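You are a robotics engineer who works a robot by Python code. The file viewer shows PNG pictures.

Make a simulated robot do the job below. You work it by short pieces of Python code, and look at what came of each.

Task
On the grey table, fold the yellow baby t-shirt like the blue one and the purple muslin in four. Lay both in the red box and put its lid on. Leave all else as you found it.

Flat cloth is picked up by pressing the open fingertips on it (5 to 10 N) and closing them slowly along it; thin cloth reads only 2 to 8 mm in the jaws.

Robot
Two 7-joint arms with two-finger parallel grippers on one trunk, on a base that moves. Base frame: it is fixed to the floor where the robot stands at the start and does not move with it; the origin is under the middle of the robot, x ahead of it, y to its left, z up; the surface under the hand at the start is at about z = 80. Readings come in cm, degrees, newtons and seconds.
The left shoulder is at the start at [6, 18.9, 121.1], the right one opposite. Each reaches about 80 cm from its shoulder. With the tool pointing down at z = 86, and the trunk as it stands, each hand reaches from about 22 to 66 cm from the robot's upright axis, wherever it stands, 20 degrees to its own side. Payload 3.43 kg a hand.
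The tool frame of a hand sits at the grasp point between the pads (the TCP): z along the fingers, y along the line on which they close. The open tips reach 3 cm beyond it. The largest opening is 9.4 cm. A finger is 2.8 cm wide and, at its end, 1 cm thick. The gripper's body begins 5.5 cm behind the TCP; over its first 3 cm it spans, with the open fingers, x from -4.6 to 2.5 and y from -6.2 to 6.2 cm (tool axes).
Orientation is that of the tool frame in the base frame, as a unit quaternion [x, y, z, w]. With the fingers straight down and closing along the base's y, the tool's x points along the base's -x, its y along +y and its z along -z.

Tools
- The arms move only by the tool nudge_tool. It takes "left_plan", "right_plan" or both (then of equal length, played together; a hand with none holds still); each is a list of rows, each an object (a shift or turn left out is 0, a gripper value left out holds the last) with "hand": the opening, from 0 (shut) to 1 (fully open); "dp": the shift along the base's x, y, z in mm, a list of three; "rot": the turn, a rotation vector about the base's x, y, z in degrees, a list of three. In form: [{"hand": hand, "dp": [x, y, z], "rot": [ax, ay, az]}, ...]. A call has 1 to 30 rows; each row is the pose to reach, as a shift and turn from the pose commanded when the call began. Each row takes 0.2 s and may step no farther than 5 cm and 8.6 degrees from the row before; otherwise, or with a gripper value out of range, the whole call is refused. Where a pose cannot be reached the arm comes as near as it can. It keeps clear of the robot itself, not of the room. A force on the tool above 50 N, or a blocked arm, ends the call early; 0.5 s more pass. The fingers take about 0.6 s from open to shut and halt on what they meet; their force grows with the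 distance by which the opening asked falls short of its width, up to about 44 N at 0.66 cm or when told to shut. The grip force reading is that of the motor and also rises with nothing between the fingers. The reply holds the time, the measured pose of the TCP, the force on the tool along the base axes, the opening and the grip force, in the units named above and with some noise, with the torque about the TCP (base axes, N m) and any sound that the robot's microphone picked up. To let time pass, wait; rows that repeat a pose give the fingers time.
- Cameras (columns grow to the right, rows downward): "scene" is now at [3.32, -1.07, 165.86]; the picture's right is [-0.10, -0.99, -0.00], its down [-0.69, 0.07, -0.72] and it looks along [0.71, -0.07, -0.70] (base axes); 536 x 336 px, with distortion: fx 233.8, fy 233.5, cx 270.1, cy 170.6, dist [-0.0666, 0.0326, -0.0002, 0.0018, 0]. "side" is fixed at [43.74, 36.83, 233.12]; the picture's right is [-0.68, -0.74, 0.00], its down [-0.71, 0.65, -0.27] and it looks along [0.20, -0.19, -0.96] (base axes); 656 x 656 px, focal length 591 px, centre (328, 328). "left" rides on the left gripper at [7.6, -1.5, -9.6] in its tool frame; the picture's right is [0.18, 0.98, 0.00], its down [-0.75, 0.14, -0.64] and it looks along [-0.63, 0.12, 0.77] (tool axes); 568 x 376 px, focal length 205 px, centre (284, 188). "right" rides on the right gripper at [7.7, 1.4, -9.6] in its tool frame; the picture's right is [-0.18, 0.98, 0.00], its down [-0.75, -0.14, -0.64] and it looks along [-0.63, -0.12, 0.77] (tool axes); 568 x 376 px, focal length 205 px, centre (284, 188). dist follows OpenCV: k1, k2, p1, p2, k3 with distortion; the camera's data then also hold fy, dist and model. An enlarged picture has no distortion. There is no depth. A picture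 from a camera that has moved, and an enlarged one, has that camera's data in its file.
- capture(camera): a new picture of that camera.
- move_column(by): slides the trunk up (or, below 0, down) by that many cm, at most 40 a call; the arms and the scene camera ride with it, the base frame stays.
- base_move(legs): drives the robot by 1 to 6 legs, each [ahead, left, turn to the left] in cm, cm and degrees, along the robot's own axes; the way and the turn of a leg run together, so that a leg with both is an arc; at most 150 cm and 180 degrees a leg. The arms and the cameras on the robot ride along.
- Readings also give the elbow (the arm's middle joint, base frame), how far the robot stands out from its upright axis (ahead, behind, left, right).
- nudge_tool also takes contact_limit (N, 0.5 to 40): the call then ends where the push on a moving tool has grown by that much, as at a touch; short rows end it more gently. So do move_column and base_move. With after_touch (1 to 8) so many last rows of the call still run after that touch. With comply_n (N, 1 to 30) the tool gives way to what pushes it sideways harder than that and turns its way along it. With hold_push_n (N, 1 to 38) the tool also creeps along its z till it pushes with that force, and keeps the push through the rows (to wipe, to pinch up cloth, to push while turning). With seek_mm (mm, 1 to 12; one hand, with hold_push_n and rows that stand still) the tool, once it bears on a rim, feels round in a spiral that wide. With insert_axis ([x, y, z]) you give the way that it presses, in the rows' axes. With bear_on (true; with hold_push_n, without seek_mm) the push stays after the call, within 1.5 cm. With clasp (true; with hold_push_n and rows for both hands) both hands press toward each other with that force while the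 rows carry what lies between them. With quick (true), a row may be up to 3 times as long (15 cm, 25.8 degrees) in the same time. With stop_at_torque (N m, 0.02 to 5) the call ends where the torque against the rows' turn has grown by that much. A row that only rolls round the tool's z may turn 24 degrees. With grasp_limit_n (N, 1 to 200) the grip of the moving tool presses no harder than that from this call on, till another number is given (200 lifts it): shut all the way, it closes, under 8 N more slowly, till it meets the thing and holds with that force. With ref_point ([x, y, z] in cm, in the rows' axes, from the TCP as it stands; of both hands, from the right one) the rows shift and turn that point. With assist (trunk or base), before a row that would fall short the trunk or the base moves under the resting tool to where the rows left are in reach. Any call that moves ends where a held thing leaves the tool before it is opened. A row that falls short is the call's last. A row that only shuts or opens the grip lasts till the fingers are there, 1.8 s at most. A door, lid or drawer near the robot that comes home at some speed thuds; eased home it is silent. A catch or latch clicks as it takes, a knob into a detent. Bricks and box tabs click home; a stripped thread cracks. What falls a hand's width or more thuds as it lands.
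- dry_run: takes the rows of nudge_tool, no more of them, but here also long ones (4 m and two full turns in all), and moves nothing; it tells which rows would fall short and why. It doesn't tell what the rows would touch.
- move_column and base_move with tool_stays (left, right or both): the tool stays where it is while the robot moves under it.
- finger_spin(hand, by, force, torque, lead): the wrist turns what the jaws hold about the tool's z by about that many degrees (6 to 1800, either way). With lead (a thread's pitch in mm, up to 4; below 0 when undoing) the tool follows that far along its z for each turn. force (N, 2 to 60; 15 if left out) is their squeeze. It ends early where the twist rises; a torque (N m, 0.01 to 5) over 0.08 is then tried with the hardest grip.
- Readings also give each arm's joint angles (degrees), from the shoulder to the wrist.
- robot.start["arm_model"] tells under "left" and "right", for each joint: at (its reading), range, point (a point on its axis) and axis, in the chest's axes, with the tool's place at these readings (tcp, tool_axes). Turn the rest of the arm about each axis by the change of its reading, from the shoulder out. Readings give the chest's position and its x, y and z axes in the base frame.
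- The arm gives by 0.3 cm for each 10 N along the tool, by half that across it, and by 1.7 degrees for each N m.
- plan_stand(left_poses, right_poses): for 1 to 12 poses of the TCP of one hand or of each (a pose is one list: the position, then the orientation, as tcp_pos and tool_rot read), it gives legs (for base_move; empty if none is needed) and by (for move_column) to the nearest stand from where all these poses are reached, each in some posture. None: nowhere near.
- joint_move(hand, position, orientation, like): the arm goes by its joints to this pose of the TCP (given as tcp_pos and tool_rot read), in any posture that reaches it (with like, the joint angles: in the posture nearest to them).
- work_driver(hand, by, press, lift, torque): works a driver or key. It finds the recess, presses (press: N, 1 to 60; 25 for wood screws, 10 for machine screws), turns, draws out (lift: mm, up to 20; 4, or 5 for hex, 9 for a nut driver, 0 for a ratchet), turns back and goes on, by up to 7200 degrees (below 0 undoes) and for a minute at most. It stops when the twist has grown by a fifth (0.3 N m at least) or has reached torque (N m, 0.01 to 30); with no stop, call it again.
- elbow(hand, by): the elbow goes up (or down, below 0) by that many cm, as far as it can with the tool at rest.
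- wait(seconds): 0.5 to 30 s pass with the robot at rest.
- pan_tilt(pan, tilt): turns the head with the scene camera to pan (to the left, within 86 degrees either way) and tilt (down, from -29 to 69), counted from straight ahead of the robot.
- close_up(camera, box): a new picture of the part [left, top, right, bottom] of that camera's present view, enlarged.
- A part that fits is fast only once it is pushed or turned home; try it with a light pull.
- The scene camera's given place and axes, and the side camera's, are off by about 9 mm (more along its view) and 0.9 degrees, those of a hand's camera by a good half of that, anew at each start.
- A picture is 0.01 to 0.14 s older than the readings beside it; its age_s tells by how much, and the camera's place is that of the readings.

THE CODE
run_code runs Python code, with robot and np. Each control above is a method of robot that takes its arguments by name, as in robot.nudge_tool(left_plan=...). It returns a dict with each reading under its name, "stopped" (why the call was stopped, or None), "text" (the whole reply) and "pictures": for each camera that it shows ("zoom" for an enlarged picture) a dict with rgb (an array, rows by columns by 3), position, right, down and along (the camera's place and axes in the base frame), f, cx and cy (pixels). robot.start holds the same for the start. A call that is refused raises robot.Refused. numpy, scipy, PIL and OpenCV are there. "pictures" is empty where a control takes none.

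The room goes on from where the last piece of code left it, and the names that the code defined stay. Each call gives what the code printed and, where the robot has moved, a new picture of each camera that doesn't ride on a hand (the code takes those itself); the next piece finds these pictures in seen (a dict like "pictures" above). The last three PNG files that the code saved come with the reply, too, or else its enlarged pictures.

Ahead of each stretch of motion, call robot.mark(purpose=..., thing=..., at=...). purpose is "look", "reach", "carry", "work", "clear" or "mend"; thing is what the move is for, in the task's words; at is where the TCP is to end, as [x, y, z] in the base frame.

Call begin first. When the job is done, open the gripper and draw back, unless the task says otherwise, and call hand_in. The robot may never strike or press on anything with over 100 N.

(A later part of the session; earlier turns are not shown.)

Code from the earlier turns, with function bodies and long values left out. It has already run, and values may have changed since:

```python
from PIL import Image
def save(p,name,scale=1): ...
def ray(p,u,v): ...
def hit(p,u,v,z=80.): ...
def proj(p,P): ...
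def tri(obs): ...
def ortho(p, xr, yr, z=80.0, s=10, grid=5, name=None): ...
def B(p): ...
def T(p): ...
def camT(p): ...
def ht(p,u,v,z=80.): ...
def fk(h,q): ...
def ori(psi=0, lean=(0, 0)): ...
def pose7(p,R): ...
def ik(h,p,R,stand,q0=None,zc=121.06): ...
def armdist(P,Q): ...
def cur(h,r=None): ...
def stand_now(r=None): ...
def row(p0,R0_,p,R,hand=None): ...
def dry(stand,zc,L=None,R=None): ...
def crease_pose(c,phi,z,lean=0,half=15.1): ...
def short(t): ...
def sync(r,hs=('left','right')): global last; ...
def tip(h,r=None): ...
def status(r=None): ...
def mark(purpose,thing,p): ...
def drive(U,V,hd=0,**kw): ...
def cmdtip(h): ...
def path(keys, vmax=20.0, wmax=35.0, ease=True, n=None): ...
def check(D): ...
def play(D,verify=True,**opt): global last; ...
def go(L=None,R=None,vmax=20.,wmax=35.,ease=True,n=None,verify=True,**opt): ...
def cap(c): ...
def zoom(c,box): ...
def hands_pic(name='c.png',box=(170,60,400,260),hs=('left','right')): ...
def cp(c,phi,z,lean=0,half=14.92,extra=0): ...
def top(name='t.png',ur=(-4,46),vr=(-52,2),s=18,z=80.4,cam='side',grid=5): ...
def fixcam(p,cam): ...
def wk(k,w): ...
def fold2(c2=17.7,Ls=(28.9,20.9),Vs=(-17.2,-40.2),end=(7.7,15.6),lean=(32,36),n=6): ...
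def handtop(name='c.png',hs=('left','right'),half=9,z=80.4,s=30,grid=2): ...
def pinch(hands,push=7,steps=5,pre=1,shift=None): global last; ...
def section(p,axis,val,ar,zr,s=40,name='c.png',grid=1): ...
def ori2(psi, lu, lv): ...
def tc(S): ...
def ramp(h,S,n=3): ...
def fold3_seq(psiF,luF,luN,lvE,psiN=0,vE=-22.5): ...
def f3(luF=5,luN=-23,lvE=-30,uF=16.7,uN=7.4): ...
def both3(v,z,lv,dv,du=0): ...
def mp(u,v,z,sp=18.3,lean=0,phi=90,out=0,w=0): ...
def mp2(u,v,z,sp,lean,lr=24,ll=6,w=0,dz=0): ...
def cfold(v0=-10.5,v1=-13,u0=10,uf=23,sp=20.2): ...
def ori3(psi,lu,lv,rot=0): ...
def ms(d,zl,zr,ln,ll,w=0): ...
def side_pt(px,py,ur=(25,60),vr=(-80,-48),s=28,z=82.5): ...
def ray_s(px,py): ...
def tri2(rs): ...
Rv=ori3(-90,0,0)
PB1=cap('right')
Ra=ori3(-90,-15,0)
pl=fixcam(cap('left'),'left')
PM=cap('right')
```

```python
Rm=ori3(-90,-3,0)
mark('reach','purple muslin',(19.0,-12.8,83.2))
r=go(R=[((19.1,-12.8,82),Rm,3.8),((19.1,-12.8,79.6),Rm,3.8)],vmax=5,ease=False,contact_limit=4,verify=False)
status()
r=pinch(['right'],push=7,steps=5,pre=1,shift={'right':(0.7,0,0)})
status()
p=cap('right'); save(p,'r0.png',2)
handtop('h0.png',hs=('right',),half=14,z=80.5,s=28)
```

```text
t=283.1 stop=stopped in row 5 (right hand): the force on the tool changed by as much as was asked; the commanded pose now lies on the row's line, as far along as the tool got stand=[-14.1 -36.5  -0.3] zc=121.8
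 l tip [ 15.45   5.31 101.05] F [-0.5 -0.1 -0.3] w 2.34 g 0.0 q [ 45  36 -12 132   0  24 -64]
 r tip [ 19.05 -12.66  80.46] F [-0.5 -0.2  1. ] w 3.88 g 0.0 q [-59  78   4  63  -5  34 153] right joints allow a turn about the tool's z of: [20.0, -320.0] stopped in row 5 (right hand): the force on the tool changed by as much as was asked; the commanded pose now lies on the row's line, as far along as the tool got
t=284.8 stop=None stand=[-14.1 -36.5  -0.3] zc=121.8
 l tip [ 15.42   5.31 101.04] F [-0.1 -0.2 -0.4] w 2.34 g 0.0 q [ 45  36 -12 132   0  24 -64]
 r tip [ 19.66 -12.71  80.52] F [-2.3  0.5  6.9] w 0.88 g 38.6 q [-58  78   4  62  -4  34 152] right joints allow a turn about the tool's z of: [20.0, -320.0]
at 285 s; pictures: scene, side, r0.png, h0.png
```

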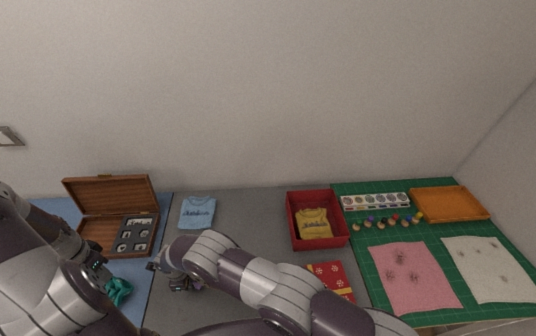

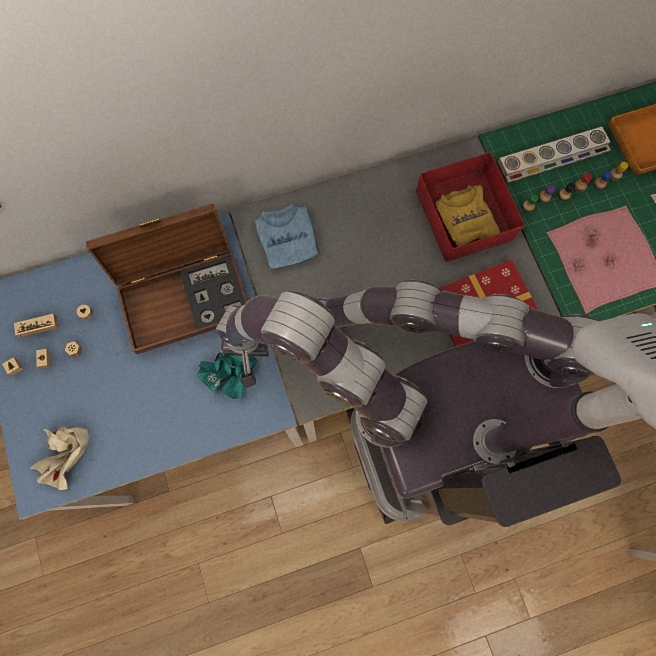

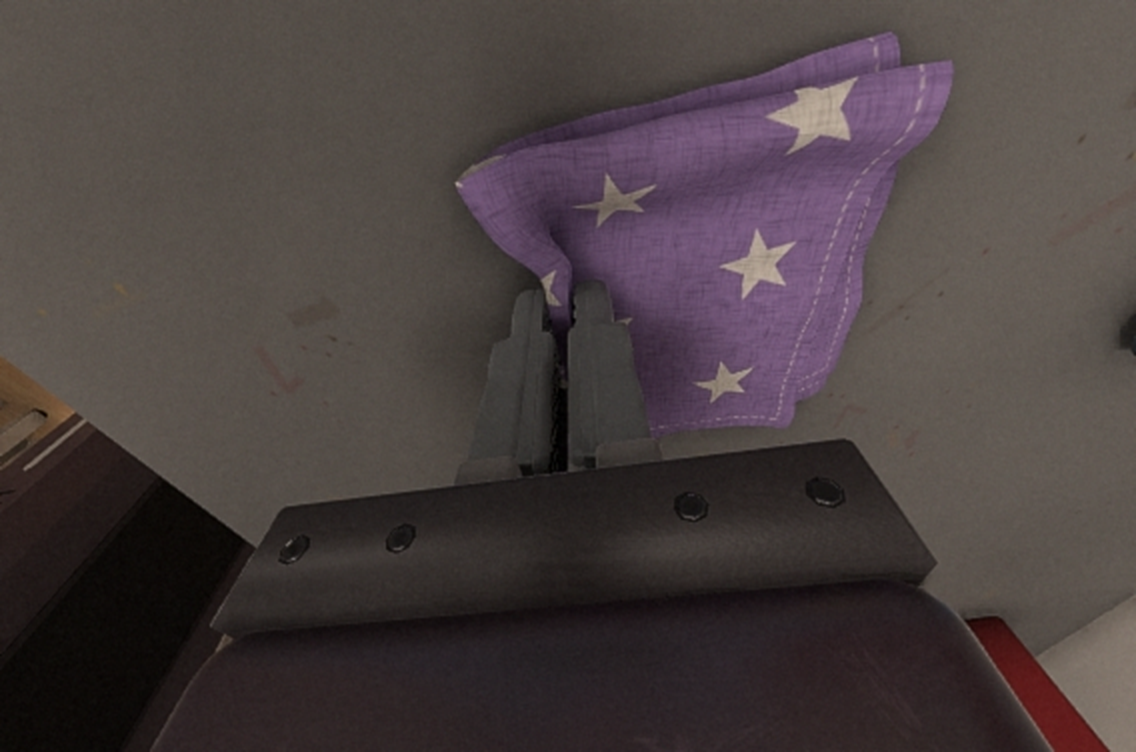

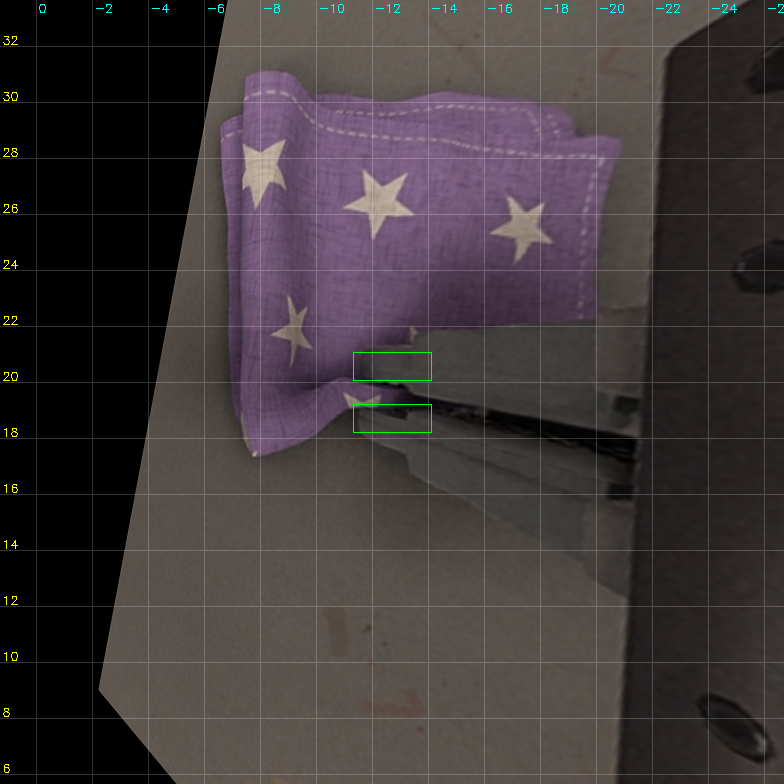

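```python
Rc=ori3(-90,-10,0)
mark('carry','purple muslin',(35,-62.3,88.5))
keys=[((21.3,-13.2,85.5),Rm,0),((24,-17,93),Rm,0),((29,-33,102),Rm,0),((37,-51,104.3),ori3(-90,-6,0),0),((43,-61,103.5),Rc,0),((45.3,-62.3,99),Rc,0)]
D=path({'right':keys},vmax=15)
print(check(D))
r=play(D,True)
status()
p=cap('right'); save(p,'r0.png',2)
p=zoom('scene',[275,165,365,255]); save(p,'z0.png',1)
p=zoom('side',[415,130,535,260]); save(p,'z1.png',1)
```

```text
every row is in reach
t=290.5 stop=None stand=[-14.1 -36.5  -0.3] zc=121.7
 l tip [ 15.45   5.27 101.05] F [-0.4  0.1 -0.4] w 2.34 g 0.0 q [ 45  36 -12 132   0  24 -65]
 r tip [ 45.36 -62.36  98.69] F [-0.5 -0.1 -0.7] w 0.77 g 33.9 q [ 7 52  5 75  2 38 81] right joints allow a turn about the tool's z of: [90.0, -250.0]
at 291 s; pictures: scene, side, r0.png, z0.png, z1.png
```

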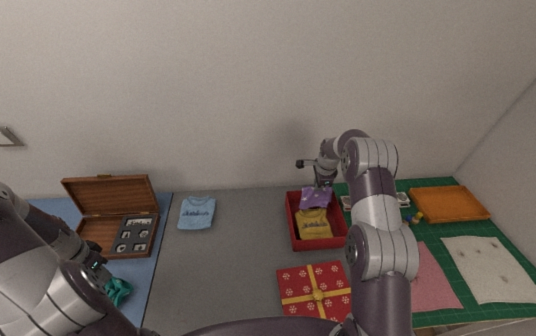

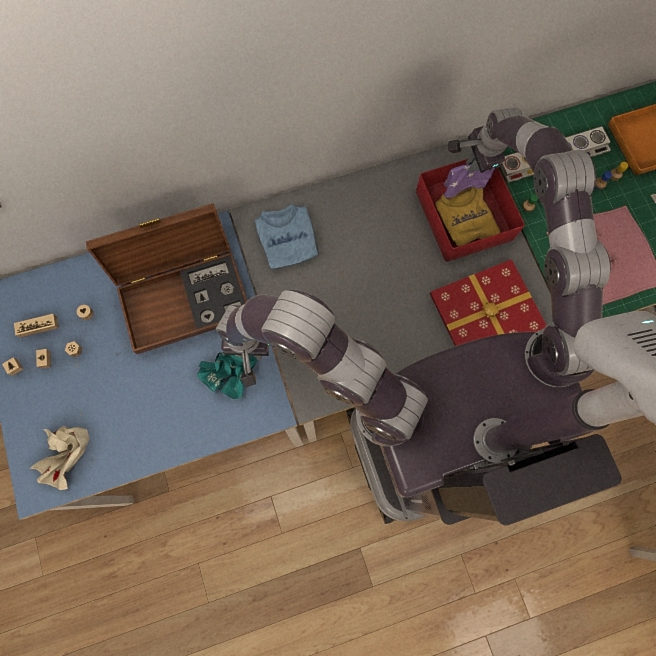

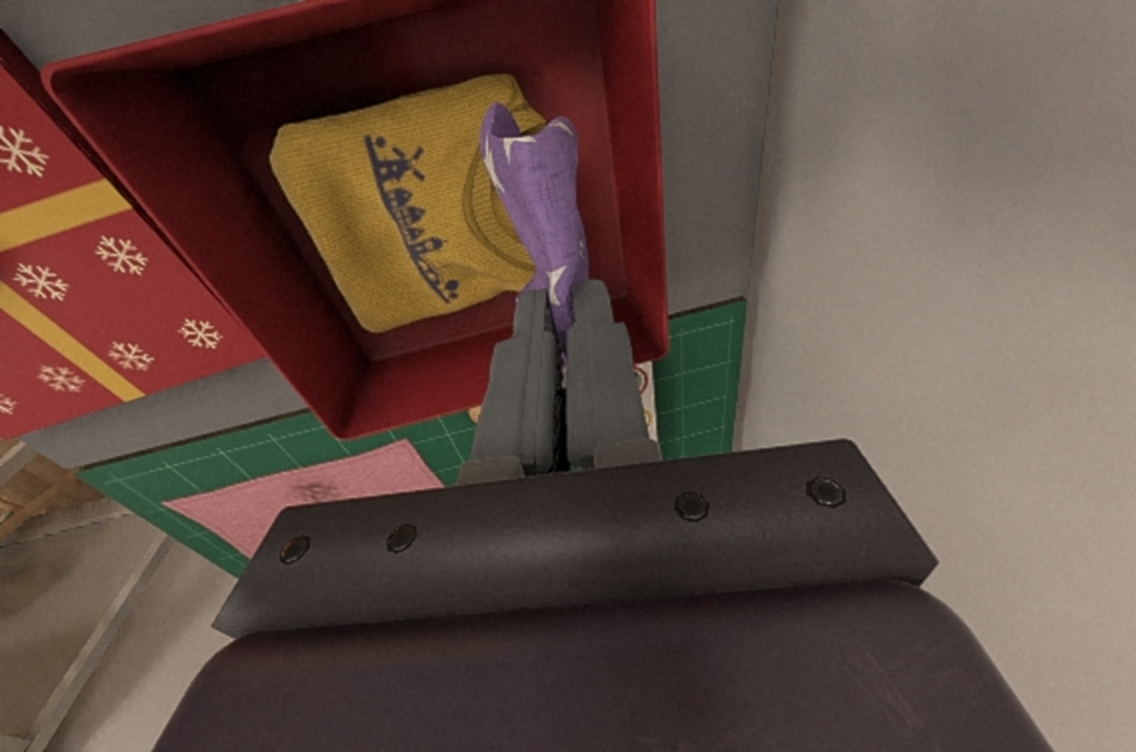

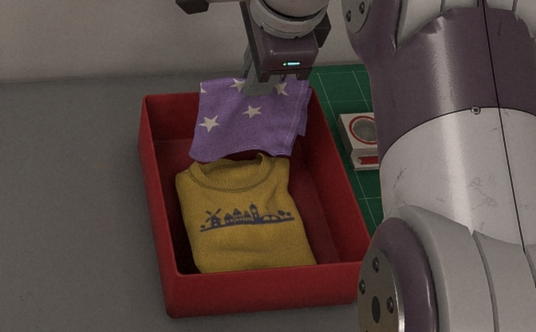

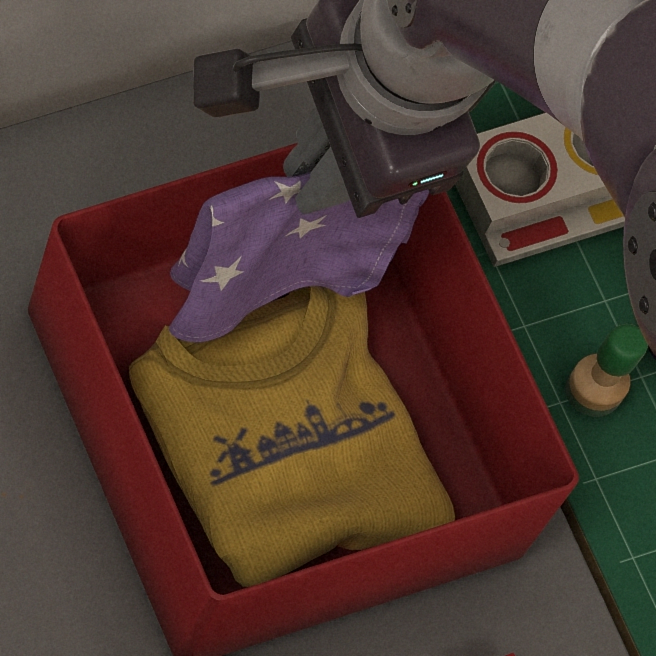

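```python
PB2=p=cap('right')
Rd=ori3(-90,-13,0)
mark('carry','purple muslin',(33.7,-62.3,88.3))
keys=[((46.8,-62.3,97.0),Rc,0),((45.8,-62.3,95.0),Rc,0),((43.3,-62.3,92.8),Rc,0),((39.3,-62.3,89.8),Rd,0),((35.8,-62.3,87.2),Rd,0),((34.3,-62.3,85.4),Rd,0)]
r=go(R=keys,vmax=8)
status()
p=cap('right'); save(p,'r0.png',2)
p=zoom('scene',[275,165,365,255]); save(p,'z0.png',1)
top('t0.png',(26,58),(-78,-46),28,84)
```

```text
t=294.1 stop=None stand=[-14.1 -36.5  -0.3] zc=121.7
 l tip [ 15.47   5.24 101.08] F [-0.2  0.  -0.4] w 2.34 g 0.1 q [ 45  36 -12 132   0  24 -65]
 r tip [ 34.34 -62.35  85.11] F [ 0.1 -0.4 -0.2] w 0.77 g 33.9 q [10 43 35 85 29  5 52] right joints allow a turn about the tool's z of: [230.0, -240.0]
at 294 s; pictures: scene, side, r0.png, z0.png, t0.png
```

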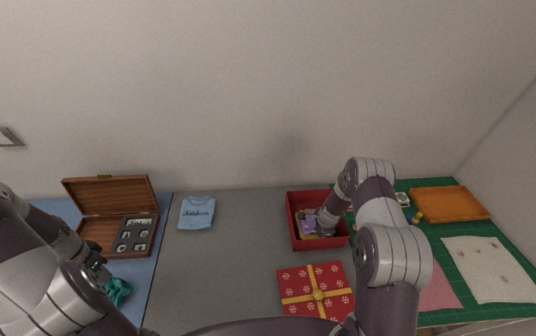

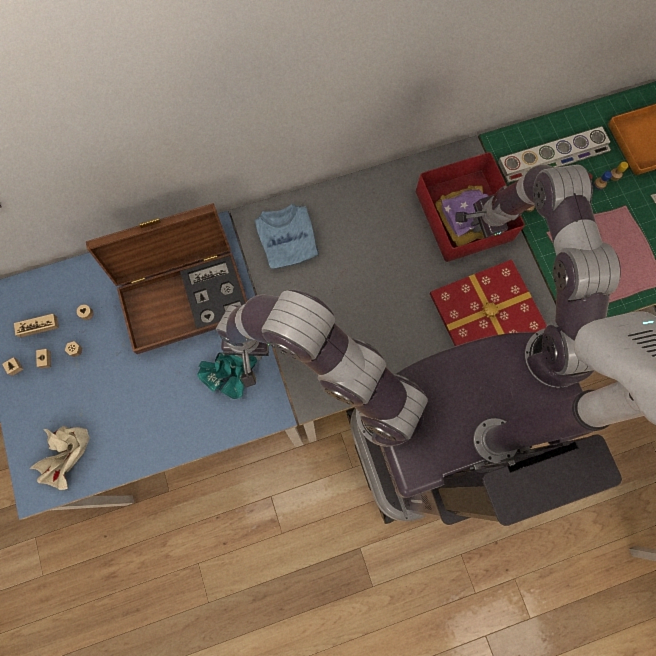

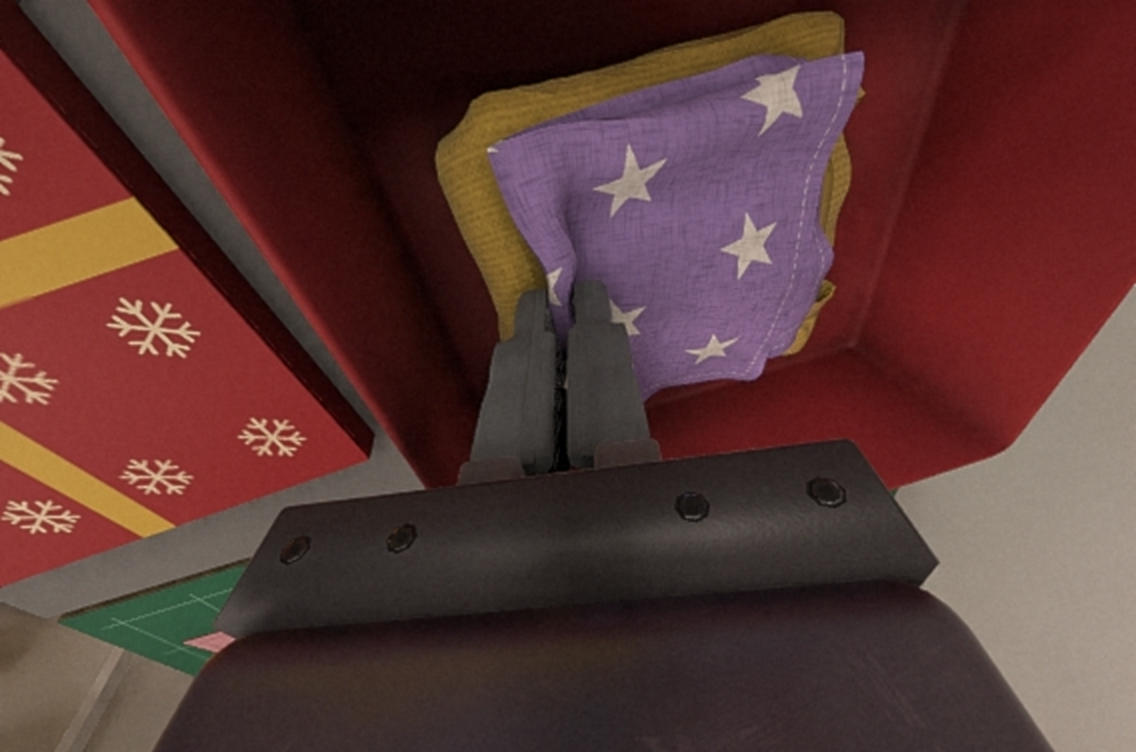

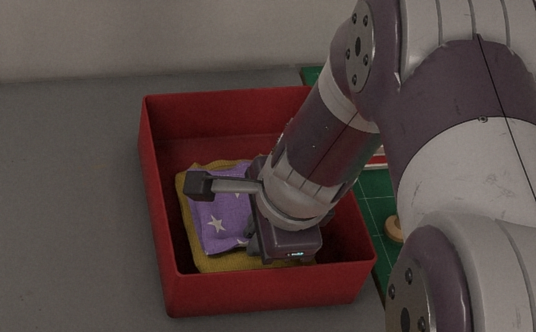

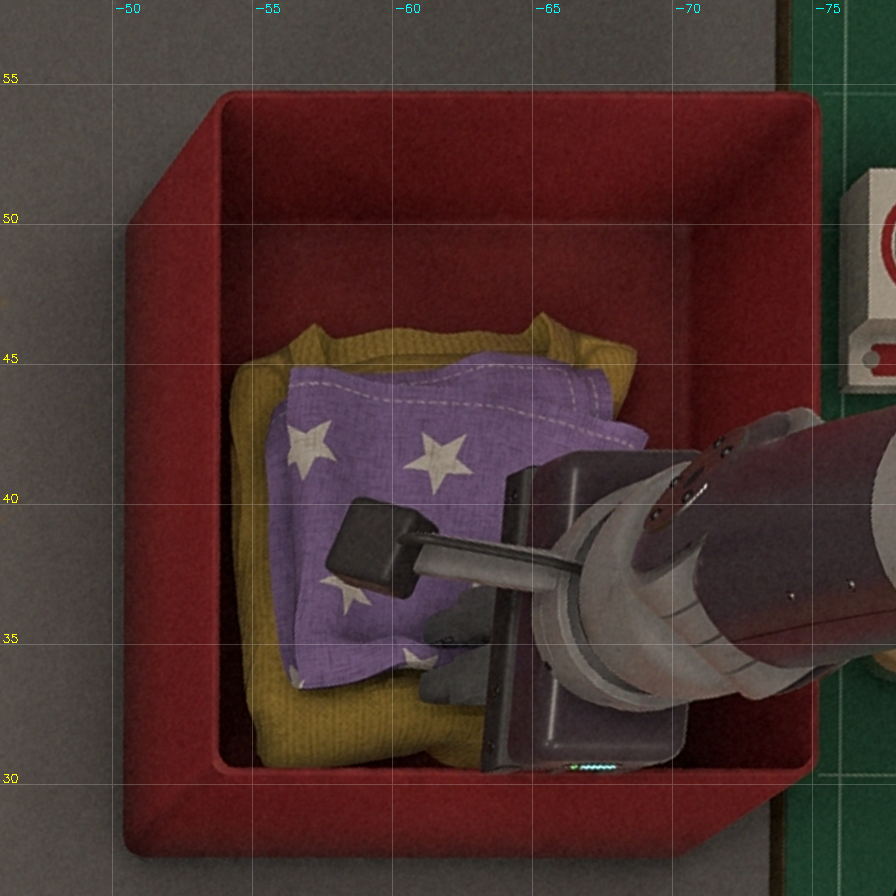

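```python
mark('clear','purple muslin',(34,-61,101))
keys=[((34.3,-62.3,84.5),Rd,0),((34.6,-62.3,84.5),Rd,1.8),((34.9,-62.3,85.0),Rd,3.0),((35.2,-62.3,89.5),Rc,3.6),((34,-61,98),Rv,6.0)]
r=go(R=keys,vmax=10)
status()
PB3=cap('right'); save(PB3,'r0.png',2)
top('t0.png',(26,58),(-78,-46),28,84)
handtop('h0.png',hs=('right',),half=19,z=84,s=22)
R0=ori3(0,0,0)
for ps in (-90,-86.5):
    Rg=ori3(ps,0,0)
    print(ps,dry(None,0,R=tc([((22,-58,96),Rg),((11,-56.5,92),Rg),((11,-56.5,83.8),Rg),((11,-56.5,89),Rg),((20,-56.5,96),Rg),((30,-60,98),ori3(-45,0,0)),((40.6,-62.4,97),R0),((40.6,-62.4,91),R0)])))
```

```text
t=297.3 stop=None stand=[-14.1 -36.5  -0.3] zc=121.7
 l tip [ 15.47   5.25 101.08] F [-0.2 -0.1 -0.5] w 2.34 g 0.0 q [ 45  36 -12 132   0  24 -65]
 r tip [ 34.07 -61.05  97.74] F [-0.3 -0.3 -0.6] w 5.88 g 0.1 q [  7  45   0 101   0  34  83] right joints allow a turn about the tool's z of: [90.0, -250.0]
-90 every row is in reach
-86.5 every row is in reach
at 297 s; pictures: scene, side, r0.png, t0.png, h0.png
```

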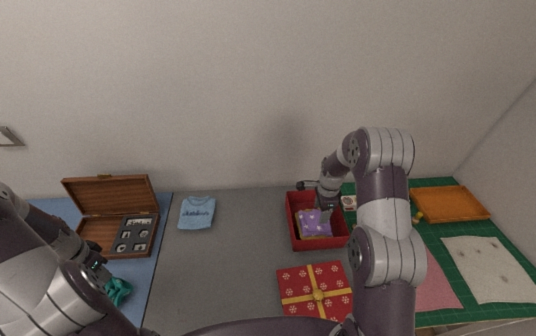

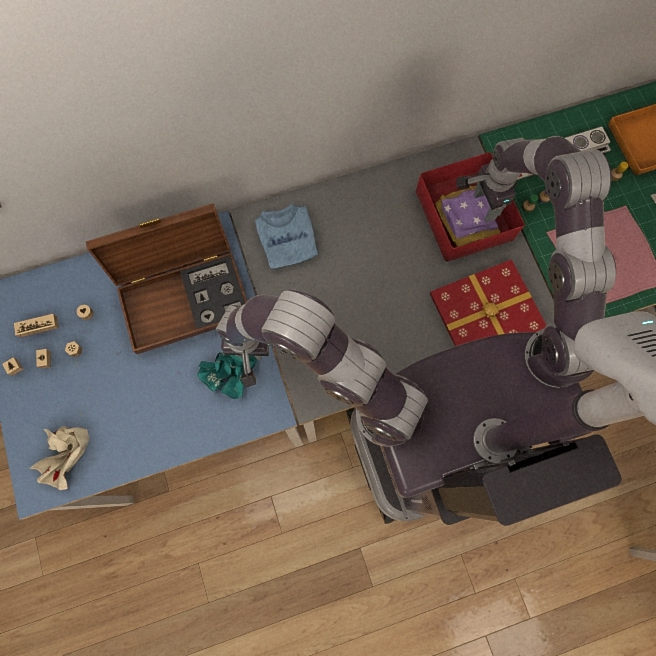

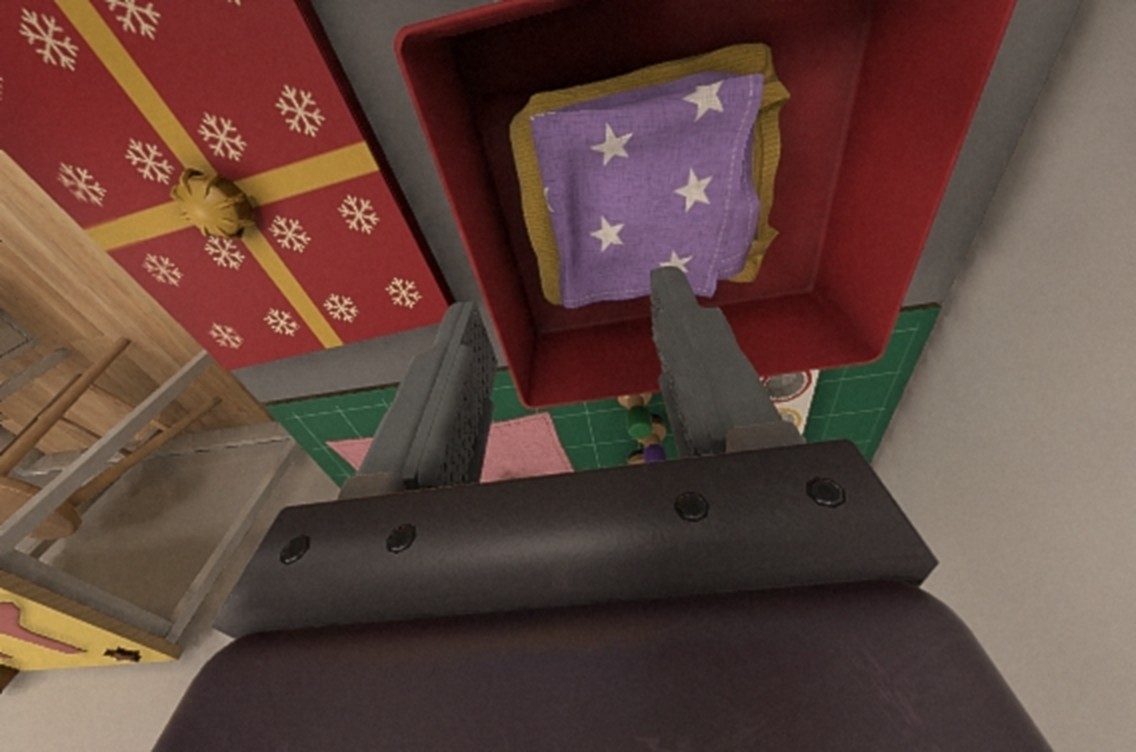

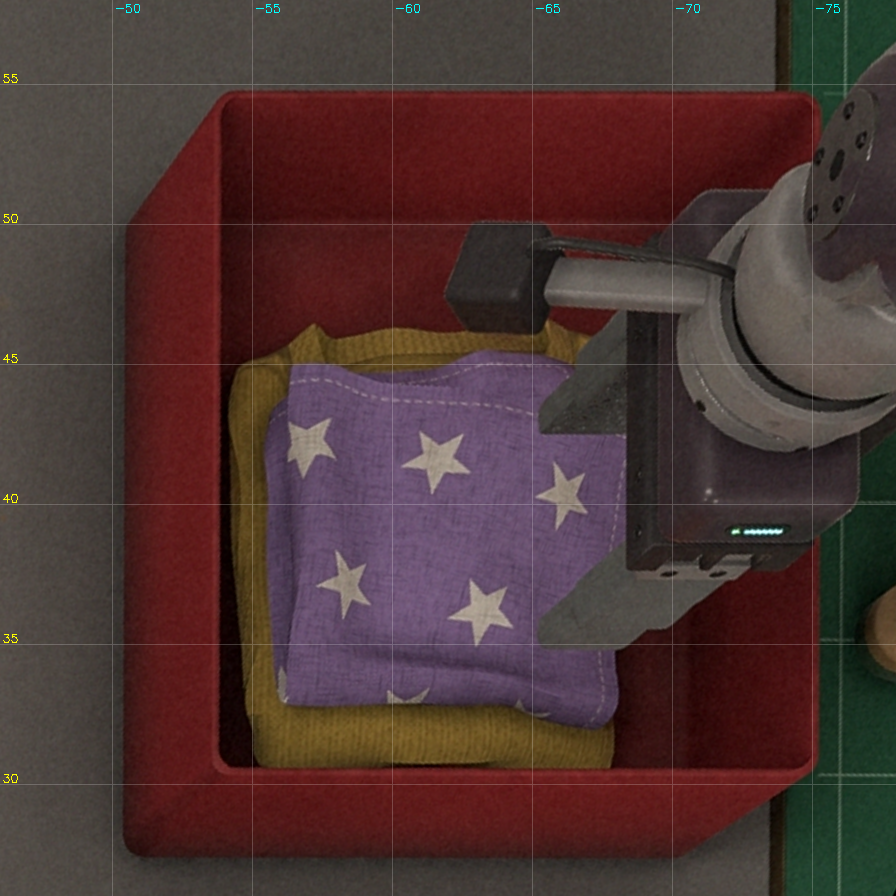

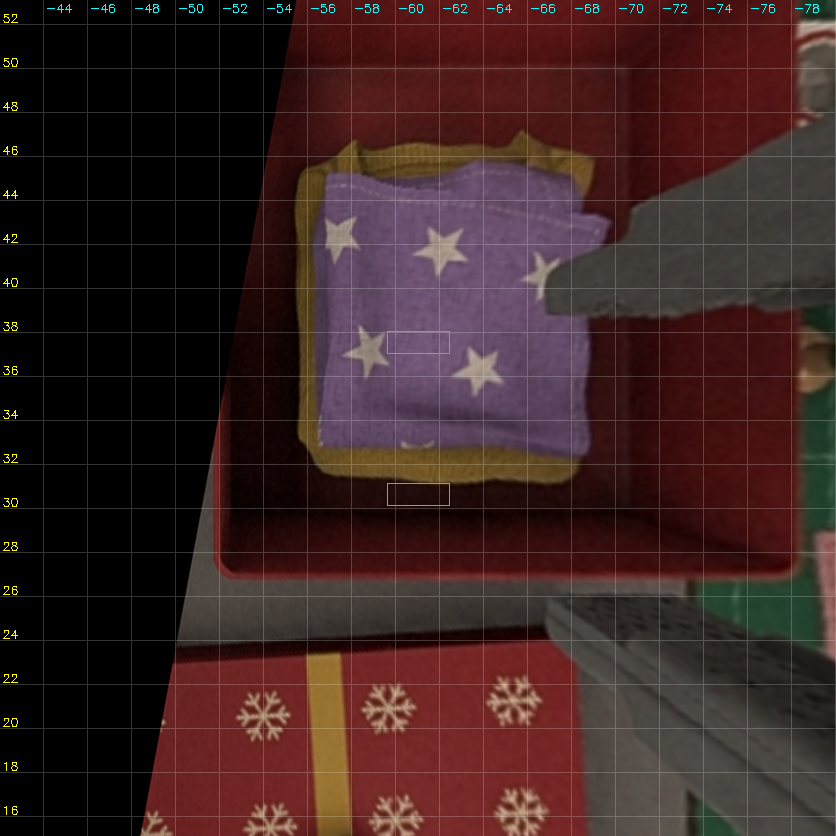

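```python
Zs={}
for n,b in dict(nl=[170,0,260,60],nr=[230,165,320,225],fr=[395,140,485,200],knob=[65,70,155,130],lidfr=[170,115,260,175],lidnr=[70,145,160,205]).items():
    Zs[n]=zoom('right',b)
print(Zs['nl']['rgb'].shape)
im=np.vstack([np.hstack([Zs[k]['rgb'] for k in ks]) for ks in (('nl','nr'),('fr','knob'),('lidfr','lidnr'))])
Image.fromarray(im.astype(np.uint8)).save('zz.png')
ims=[ortho(fixcam(p,'right'),(24,57),(-78,-47),z=89.3,s=17,grid=2) for p in (PB1,PB2,PB3)]
ps=fixcam(zoom('side',[405,140,535,270]),'side')
ims.append(ortho(ps,(24,57),(-78,-47),z=89.3,s=17,grid=2))
Image.fromarray(np.vstack([np.hstack(ims[:2]),np.hstack(ims[2:])])).save('o4.png')
```

```text
(376, 568, 3)
at 297 s; pictures: zz.png, o4.png
```

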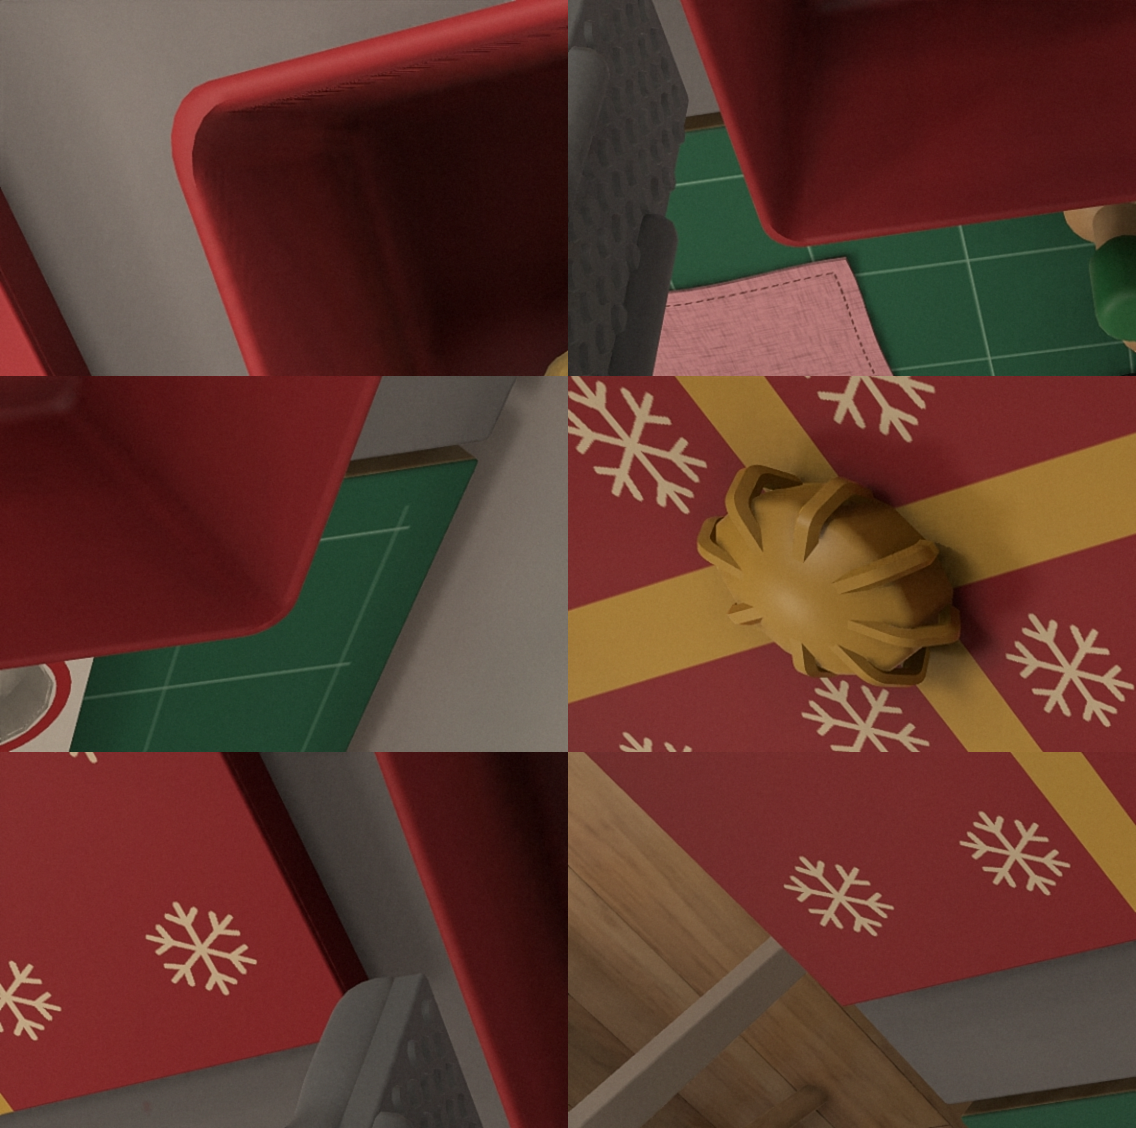

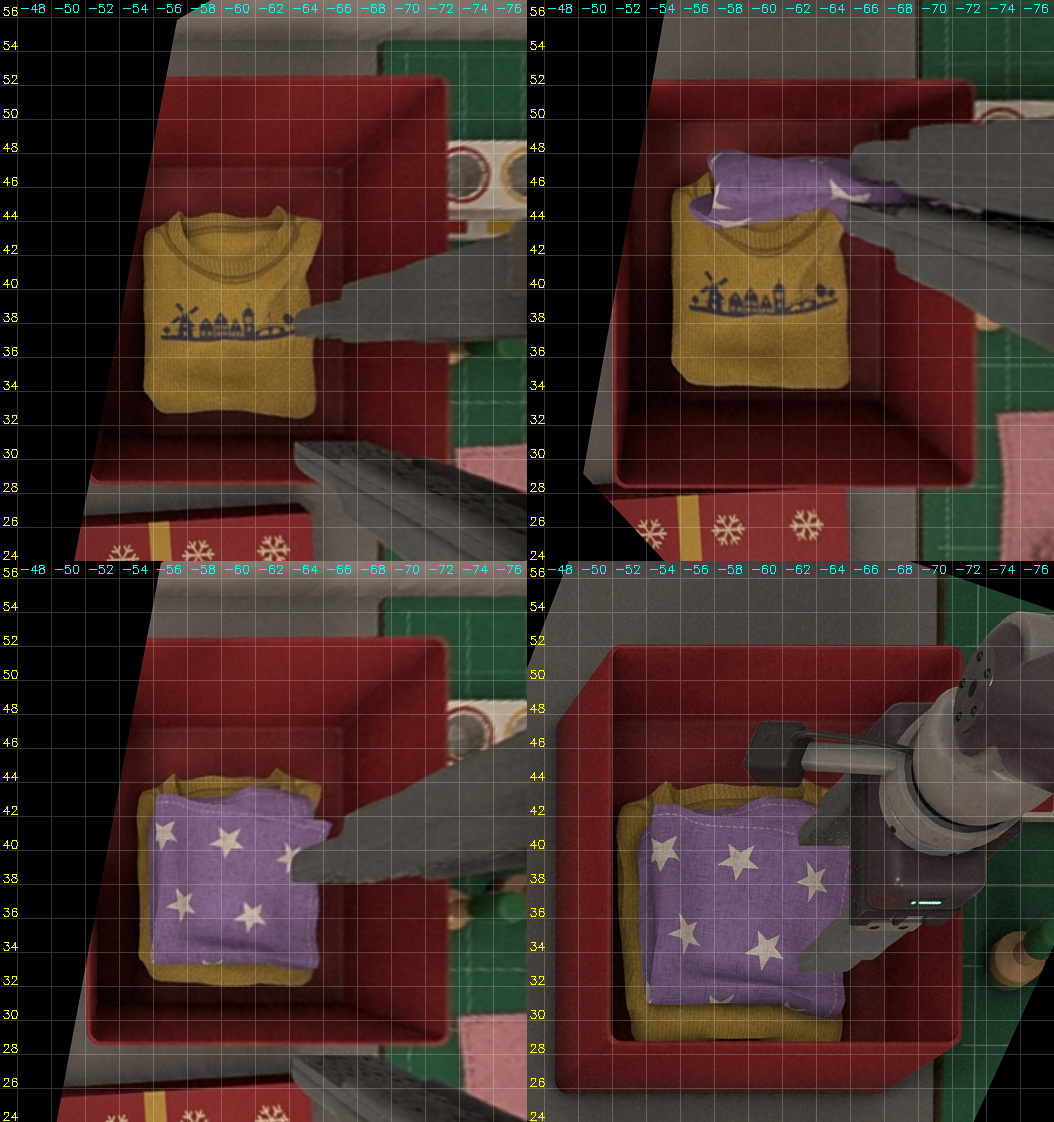

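```python
from scipy.ndimage import map_coordinates
from scipy.optimize import least_squares
def redness(p):
    a=np.asarray(p['rgb']).astype(float); return (a[...,0]-a[...,1])/(a[...,0]+a[...,1]+10)
def edge_pts(p,A,Bp,nrm,z,w=1.0,n=25,img=None,minstep=0.15):
    # scan across segment A-B (at height z) along outward normal; return pixel coords of red->nonred transition
    I=redness(p) if img is None else img; out=[]
    A=np.array(A,float);Bp=np.array(Bp,float);nrm=np.array(nrm,float)
    s=np.arange(-w,w,0.02)
    for t in np.linspace(0,1,n):
        P=A+(Bp-A)*t; Q=np.c_[P[None]+s[:,None]*nrm,np.full(len(s),z)]
        uv=proj(p,Q)
        H,W=I.shape
        if uv.min()<1 or uv[:,0].max()>W-2 or uv[:,1].max()>H-2: continue
        v=map_coordinates(I,[uv[:,1]-0.0,uv[:,0]-0.0],order=1)
        a,b=np.median(v[:12]),np.median(v[-12:])
        if a-b<minstep or a<0.3 or b>0.2: continue
        m=(np.median(v[v>0.3][-15:])+b)/2
        i=np.where(v>m)[0][-1]
        if i>=len(s)-2: continue
        out.append(uv[i])
    return np.array(out)
V={'PB1':fixcam(PB1,'right'),'PB2':fixcam(PB2,'right'),'PB3':fixcam(PB3,'right'),'side':ps}
for k in('nl','nr','fr'): V[k]=fixcam(Zs[k],'right')
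E={'near':((28.6,-53.5),(28.6,-71.5),(-1,0)),'far':((52.3,-53.5),(52.3,-71.5),(1,0)),'left':((30,-52.1),(51,-52.1),(0,1)),'right':((30,-73),(51,-73),(0,-1))}
OB={}
for k,p in V.items():
    for e,(A,Bp,nr) in E.items():
        uv=edge_pts(p,A,Bp,nr,89.7,w=0.8,n=40)
        if len(uv)>4:
            OB[k,e]=uv
            for z in (89.4,89.8):
                X=np.array([hit(p,u,v,z) for u,v in uv]); ax=0 if e in('near','far') else 1
                c=np.polyfit(X[:,1-ax],X[:,ax],1); mid=X[:,1-ax].mean()
                print(k,e,len(uv),z,'pos %.2f at %.1f slope %.2f deg sd %.2f'%(np.polyval(c,mid),mid,np.degrees(c[0]),np.std(X[:,ax]-np.polyval(c,X[:,1-ax]))),end='  |  ')
            print()
pz=fixcam(zoom('side',[420,245,560,385]),'side')
ims=[ortho(V['PB3'],(-4,27),(-72,-41),z=83.1,s=17,grid=2),ortho(pz,(-4,27),(-72,-41),z=83.1,s=17,grid=2)]
Image.fromarray(np.hstack(ims)).save('o2.png')
```

```text
PB1 near 25 89.4 pos 28.57 at -59.1 slope 0.11 deg sd 0.01  |  PB1 near 25 89.8 pos 28.73 at -59.0 slope 0.11 deg sd 0.01  |  
PB1 far 32 89.4 pos 52.48 at -64.5 slope -0.43 deg sd 0.01  |  PB1 far 32 89.8 pos 52.15 at -64.3 slope -0.43 deg sd 0.01  |  
PB1 right 27 89.4 pos -73.29 at 41.1 slope 0.35 deg sd 0.06  |  PB1 right 27 89.8 pos -72.90 at 41.0 slope 0.35 deg sd 0.06  |  
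PB2 near 15 89.4 pos 28.38 at -67.3 slope -1.52 deg sd 0.08  |  PB2 near 15 89.8 pos 28.68 at -67.0 slope -1.52 deg sd 0.08  |  
PB2 far 37 89.4 pos 52.33 at -63.3 slope -0.23 deg sd 0.03  |  PB2 far 37 89.8 pos 52.19 at -63.2 slope -0.23 deg sd 0.03  |  
PB2 left 9 89.4 pos -52.04 at 32.0 slope -0.00 deg sd 0.00  |  PB2 left 9 89.8 pos -52.09 at 32.2 slope -0.00 deg sd 0.00  |  
PB2 right 21 89.4 pos -73.29 at 36.7 slope 0.94 deg sd 0.13  |  PB2 right 21 89.8 pos -72.95 at 36.9 slope 0.94 deg sd 0.13  |  
PB3 near 40 89.4 pos 28.59 at -62.6 slope -0.04 deg sd 0.03  |  PB3 near 40 89.8 pos 28.72 at -62.5 slope -0.04 deg sd 0.03  |  
PB3 far 34 89.4 pos 52.46 at -64.0 slope -0.45 deg sd 0.02  |  PB3 far 34 89.8 pos 52.14 at -63.8 slope -0.45 deg sd 0.02  |  
PB3 right 29 89.4 pos -73.28 at 40.3 slope 0.26 deg sd 0.12  |  PB3 right 29 89.8 pos -72.90 at 40.2 slope 0.26 deg sd 0.12  |  
side far 40 89.4 pos 52.05 at -62.6 slope 0.10 deg sd 0.01  |  side far 40 89.8 pos 51.85 at -62.5 slope 0.10 deg sd 0.01  |  
side right 15 89.4 pos -72.56 at 35.7 slope -0.13 deg sd 0.01  |  side right 15 89.8 pos -72.36 at 35.5 slope -0.13 deg sd 0.01  |  
nr near 12 89.4 pos 28.62 at -69.2 slope 0.00 deg sd 0.01  |  nr near 12 89.8 pos 28.75 at -68.9 slope 0.00 deg sd 0.01  |  
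nr right 13 89.4 pos -73.41 at 33.2 slope 0.31 deg sd 0.01  |  nr right 13 89.8 pos -73.03 at 33.2 slope 0.31 deg sd 0.01  |  
fr far 9 89.4 pos 52.55 at -69.9 slope -0.38 deg sd 0.01  |  fr far 9 89.8 pos 52.23 at -69.6 slope -0.38 deg sd 0.01  |  
fr right 8 89.4 pos -73.34 at 49.3 slope 0.83 deg sd 0.04  |  fr right 8 89.8 pos -72.96 at 49.0 slope 0.83 deg sd 0.04  |
at 297 s; pictures: o2.png
```

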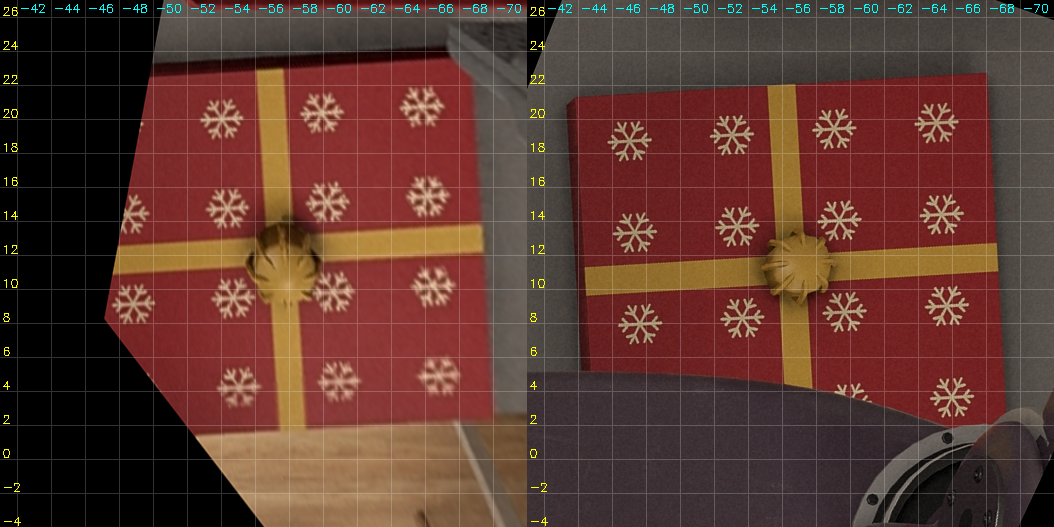

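```python
Rg=ori3(-86.7,0,0)
mark('reach','lid of the red box',(11.45,-56.75,91.5))
r=go(R=[((22,-58.5,96),Rg,6.5),((12.5,-56.9,92),Rg,6.5),((11.45,-56.75,88.5),Rg,6.5)],vmax=18)
status()
PL1=cap('right'); save(PL1,'r0.png',2)
handtop('h0.png',hs=('right',),half=15,z=82.2,s=28)
```

```text
t=299.8 stop=None stand=[-14.1 -36.5  -0.3] zc=121.4
 l tip [ 15.46   5.27 101.1 ] F [-0.2 -0.3 -0.3] w 2.34 g 0.1 q [ 45  35 -12 132   0  25 -65]
 r tip [ 11.46 -56.74  88.31] F [-0.4  0.  -0.8] w 6.47 g 0.0 q [  2   0  72 107   0   1  84] right joints allow a turn about the tool's z of: [240.0, -80.0]
at 300 s; pictures: scene, side, r0.png, h0.png
```

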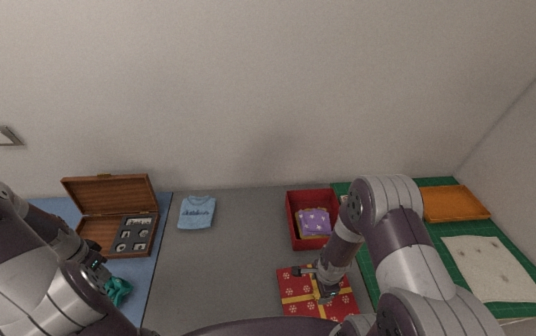

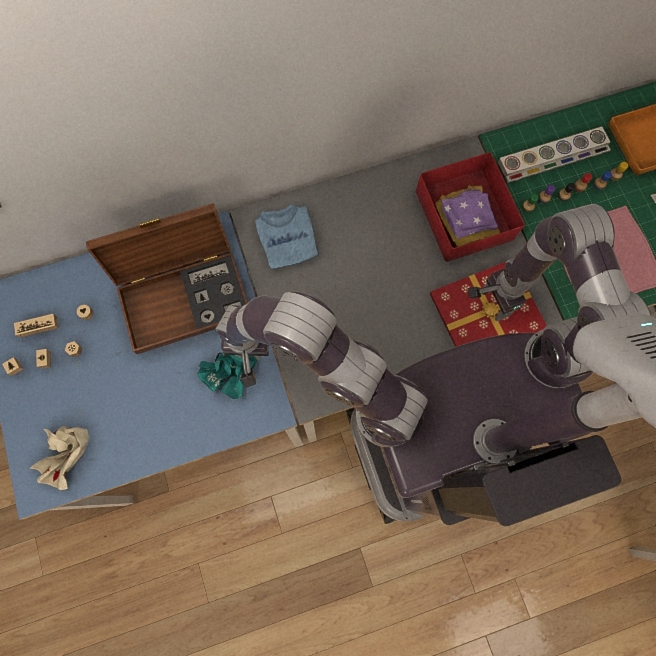

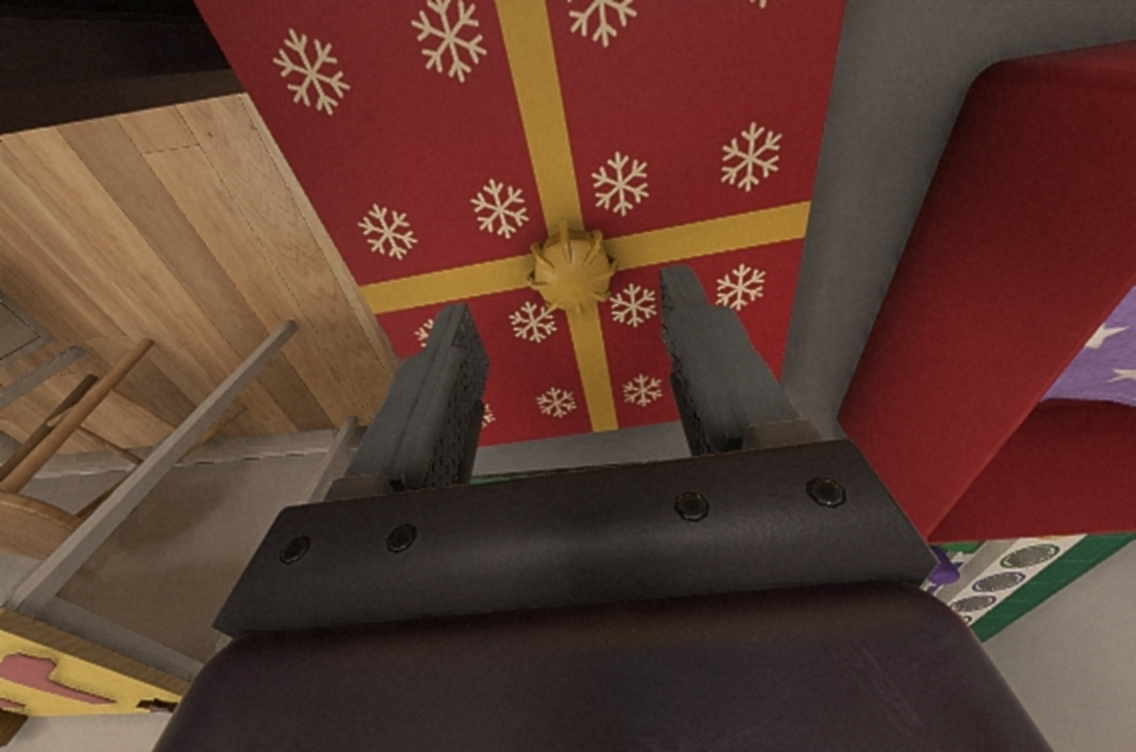

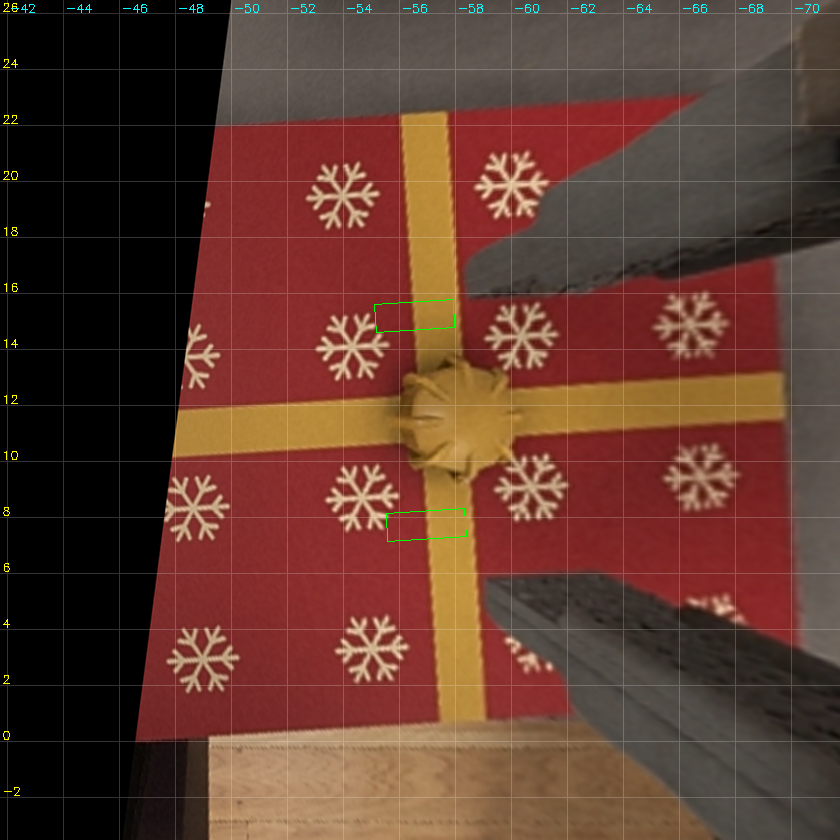

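```python
mark('reach','lid of the red box',(11.58,-57.45,85.9))
r=go(R=[((11.58,-57.45,86),Rg,6.2),((11.58,-57.45,83.0),Rg,5.6)],vmax=6,contact_limit=6)
status()
PL2=cap('right'); save(PL2,'r0.png',2)
handtop('h0.png',hs=('right',),half=13,z=82.2,s=32)
p=zoom('side',[470,285,520,335]); save(p,'z1.png',1)
```

```text
t=302.6 stop=None stand=[-14.1 -36.5  -0.3] zc=121.2
 l tip [ 15.46   5.25 101.08] F [-0.2 -0.2 -0.1] w 2.34 g 0.0 q [ 45  35 -12 132   0  26 -65]
 r tip [ 11.62 -57.4   82.81] F [-0.3 -0.1 -0.2] w 5.56 g 0.1 q [ 4  2 88 89  2  0 80] right joints allow a turn about the tool's z of: [250.0, -360.0]
at 303 s; pictures: scene, side, r0.png, h0.png, z1.png
```

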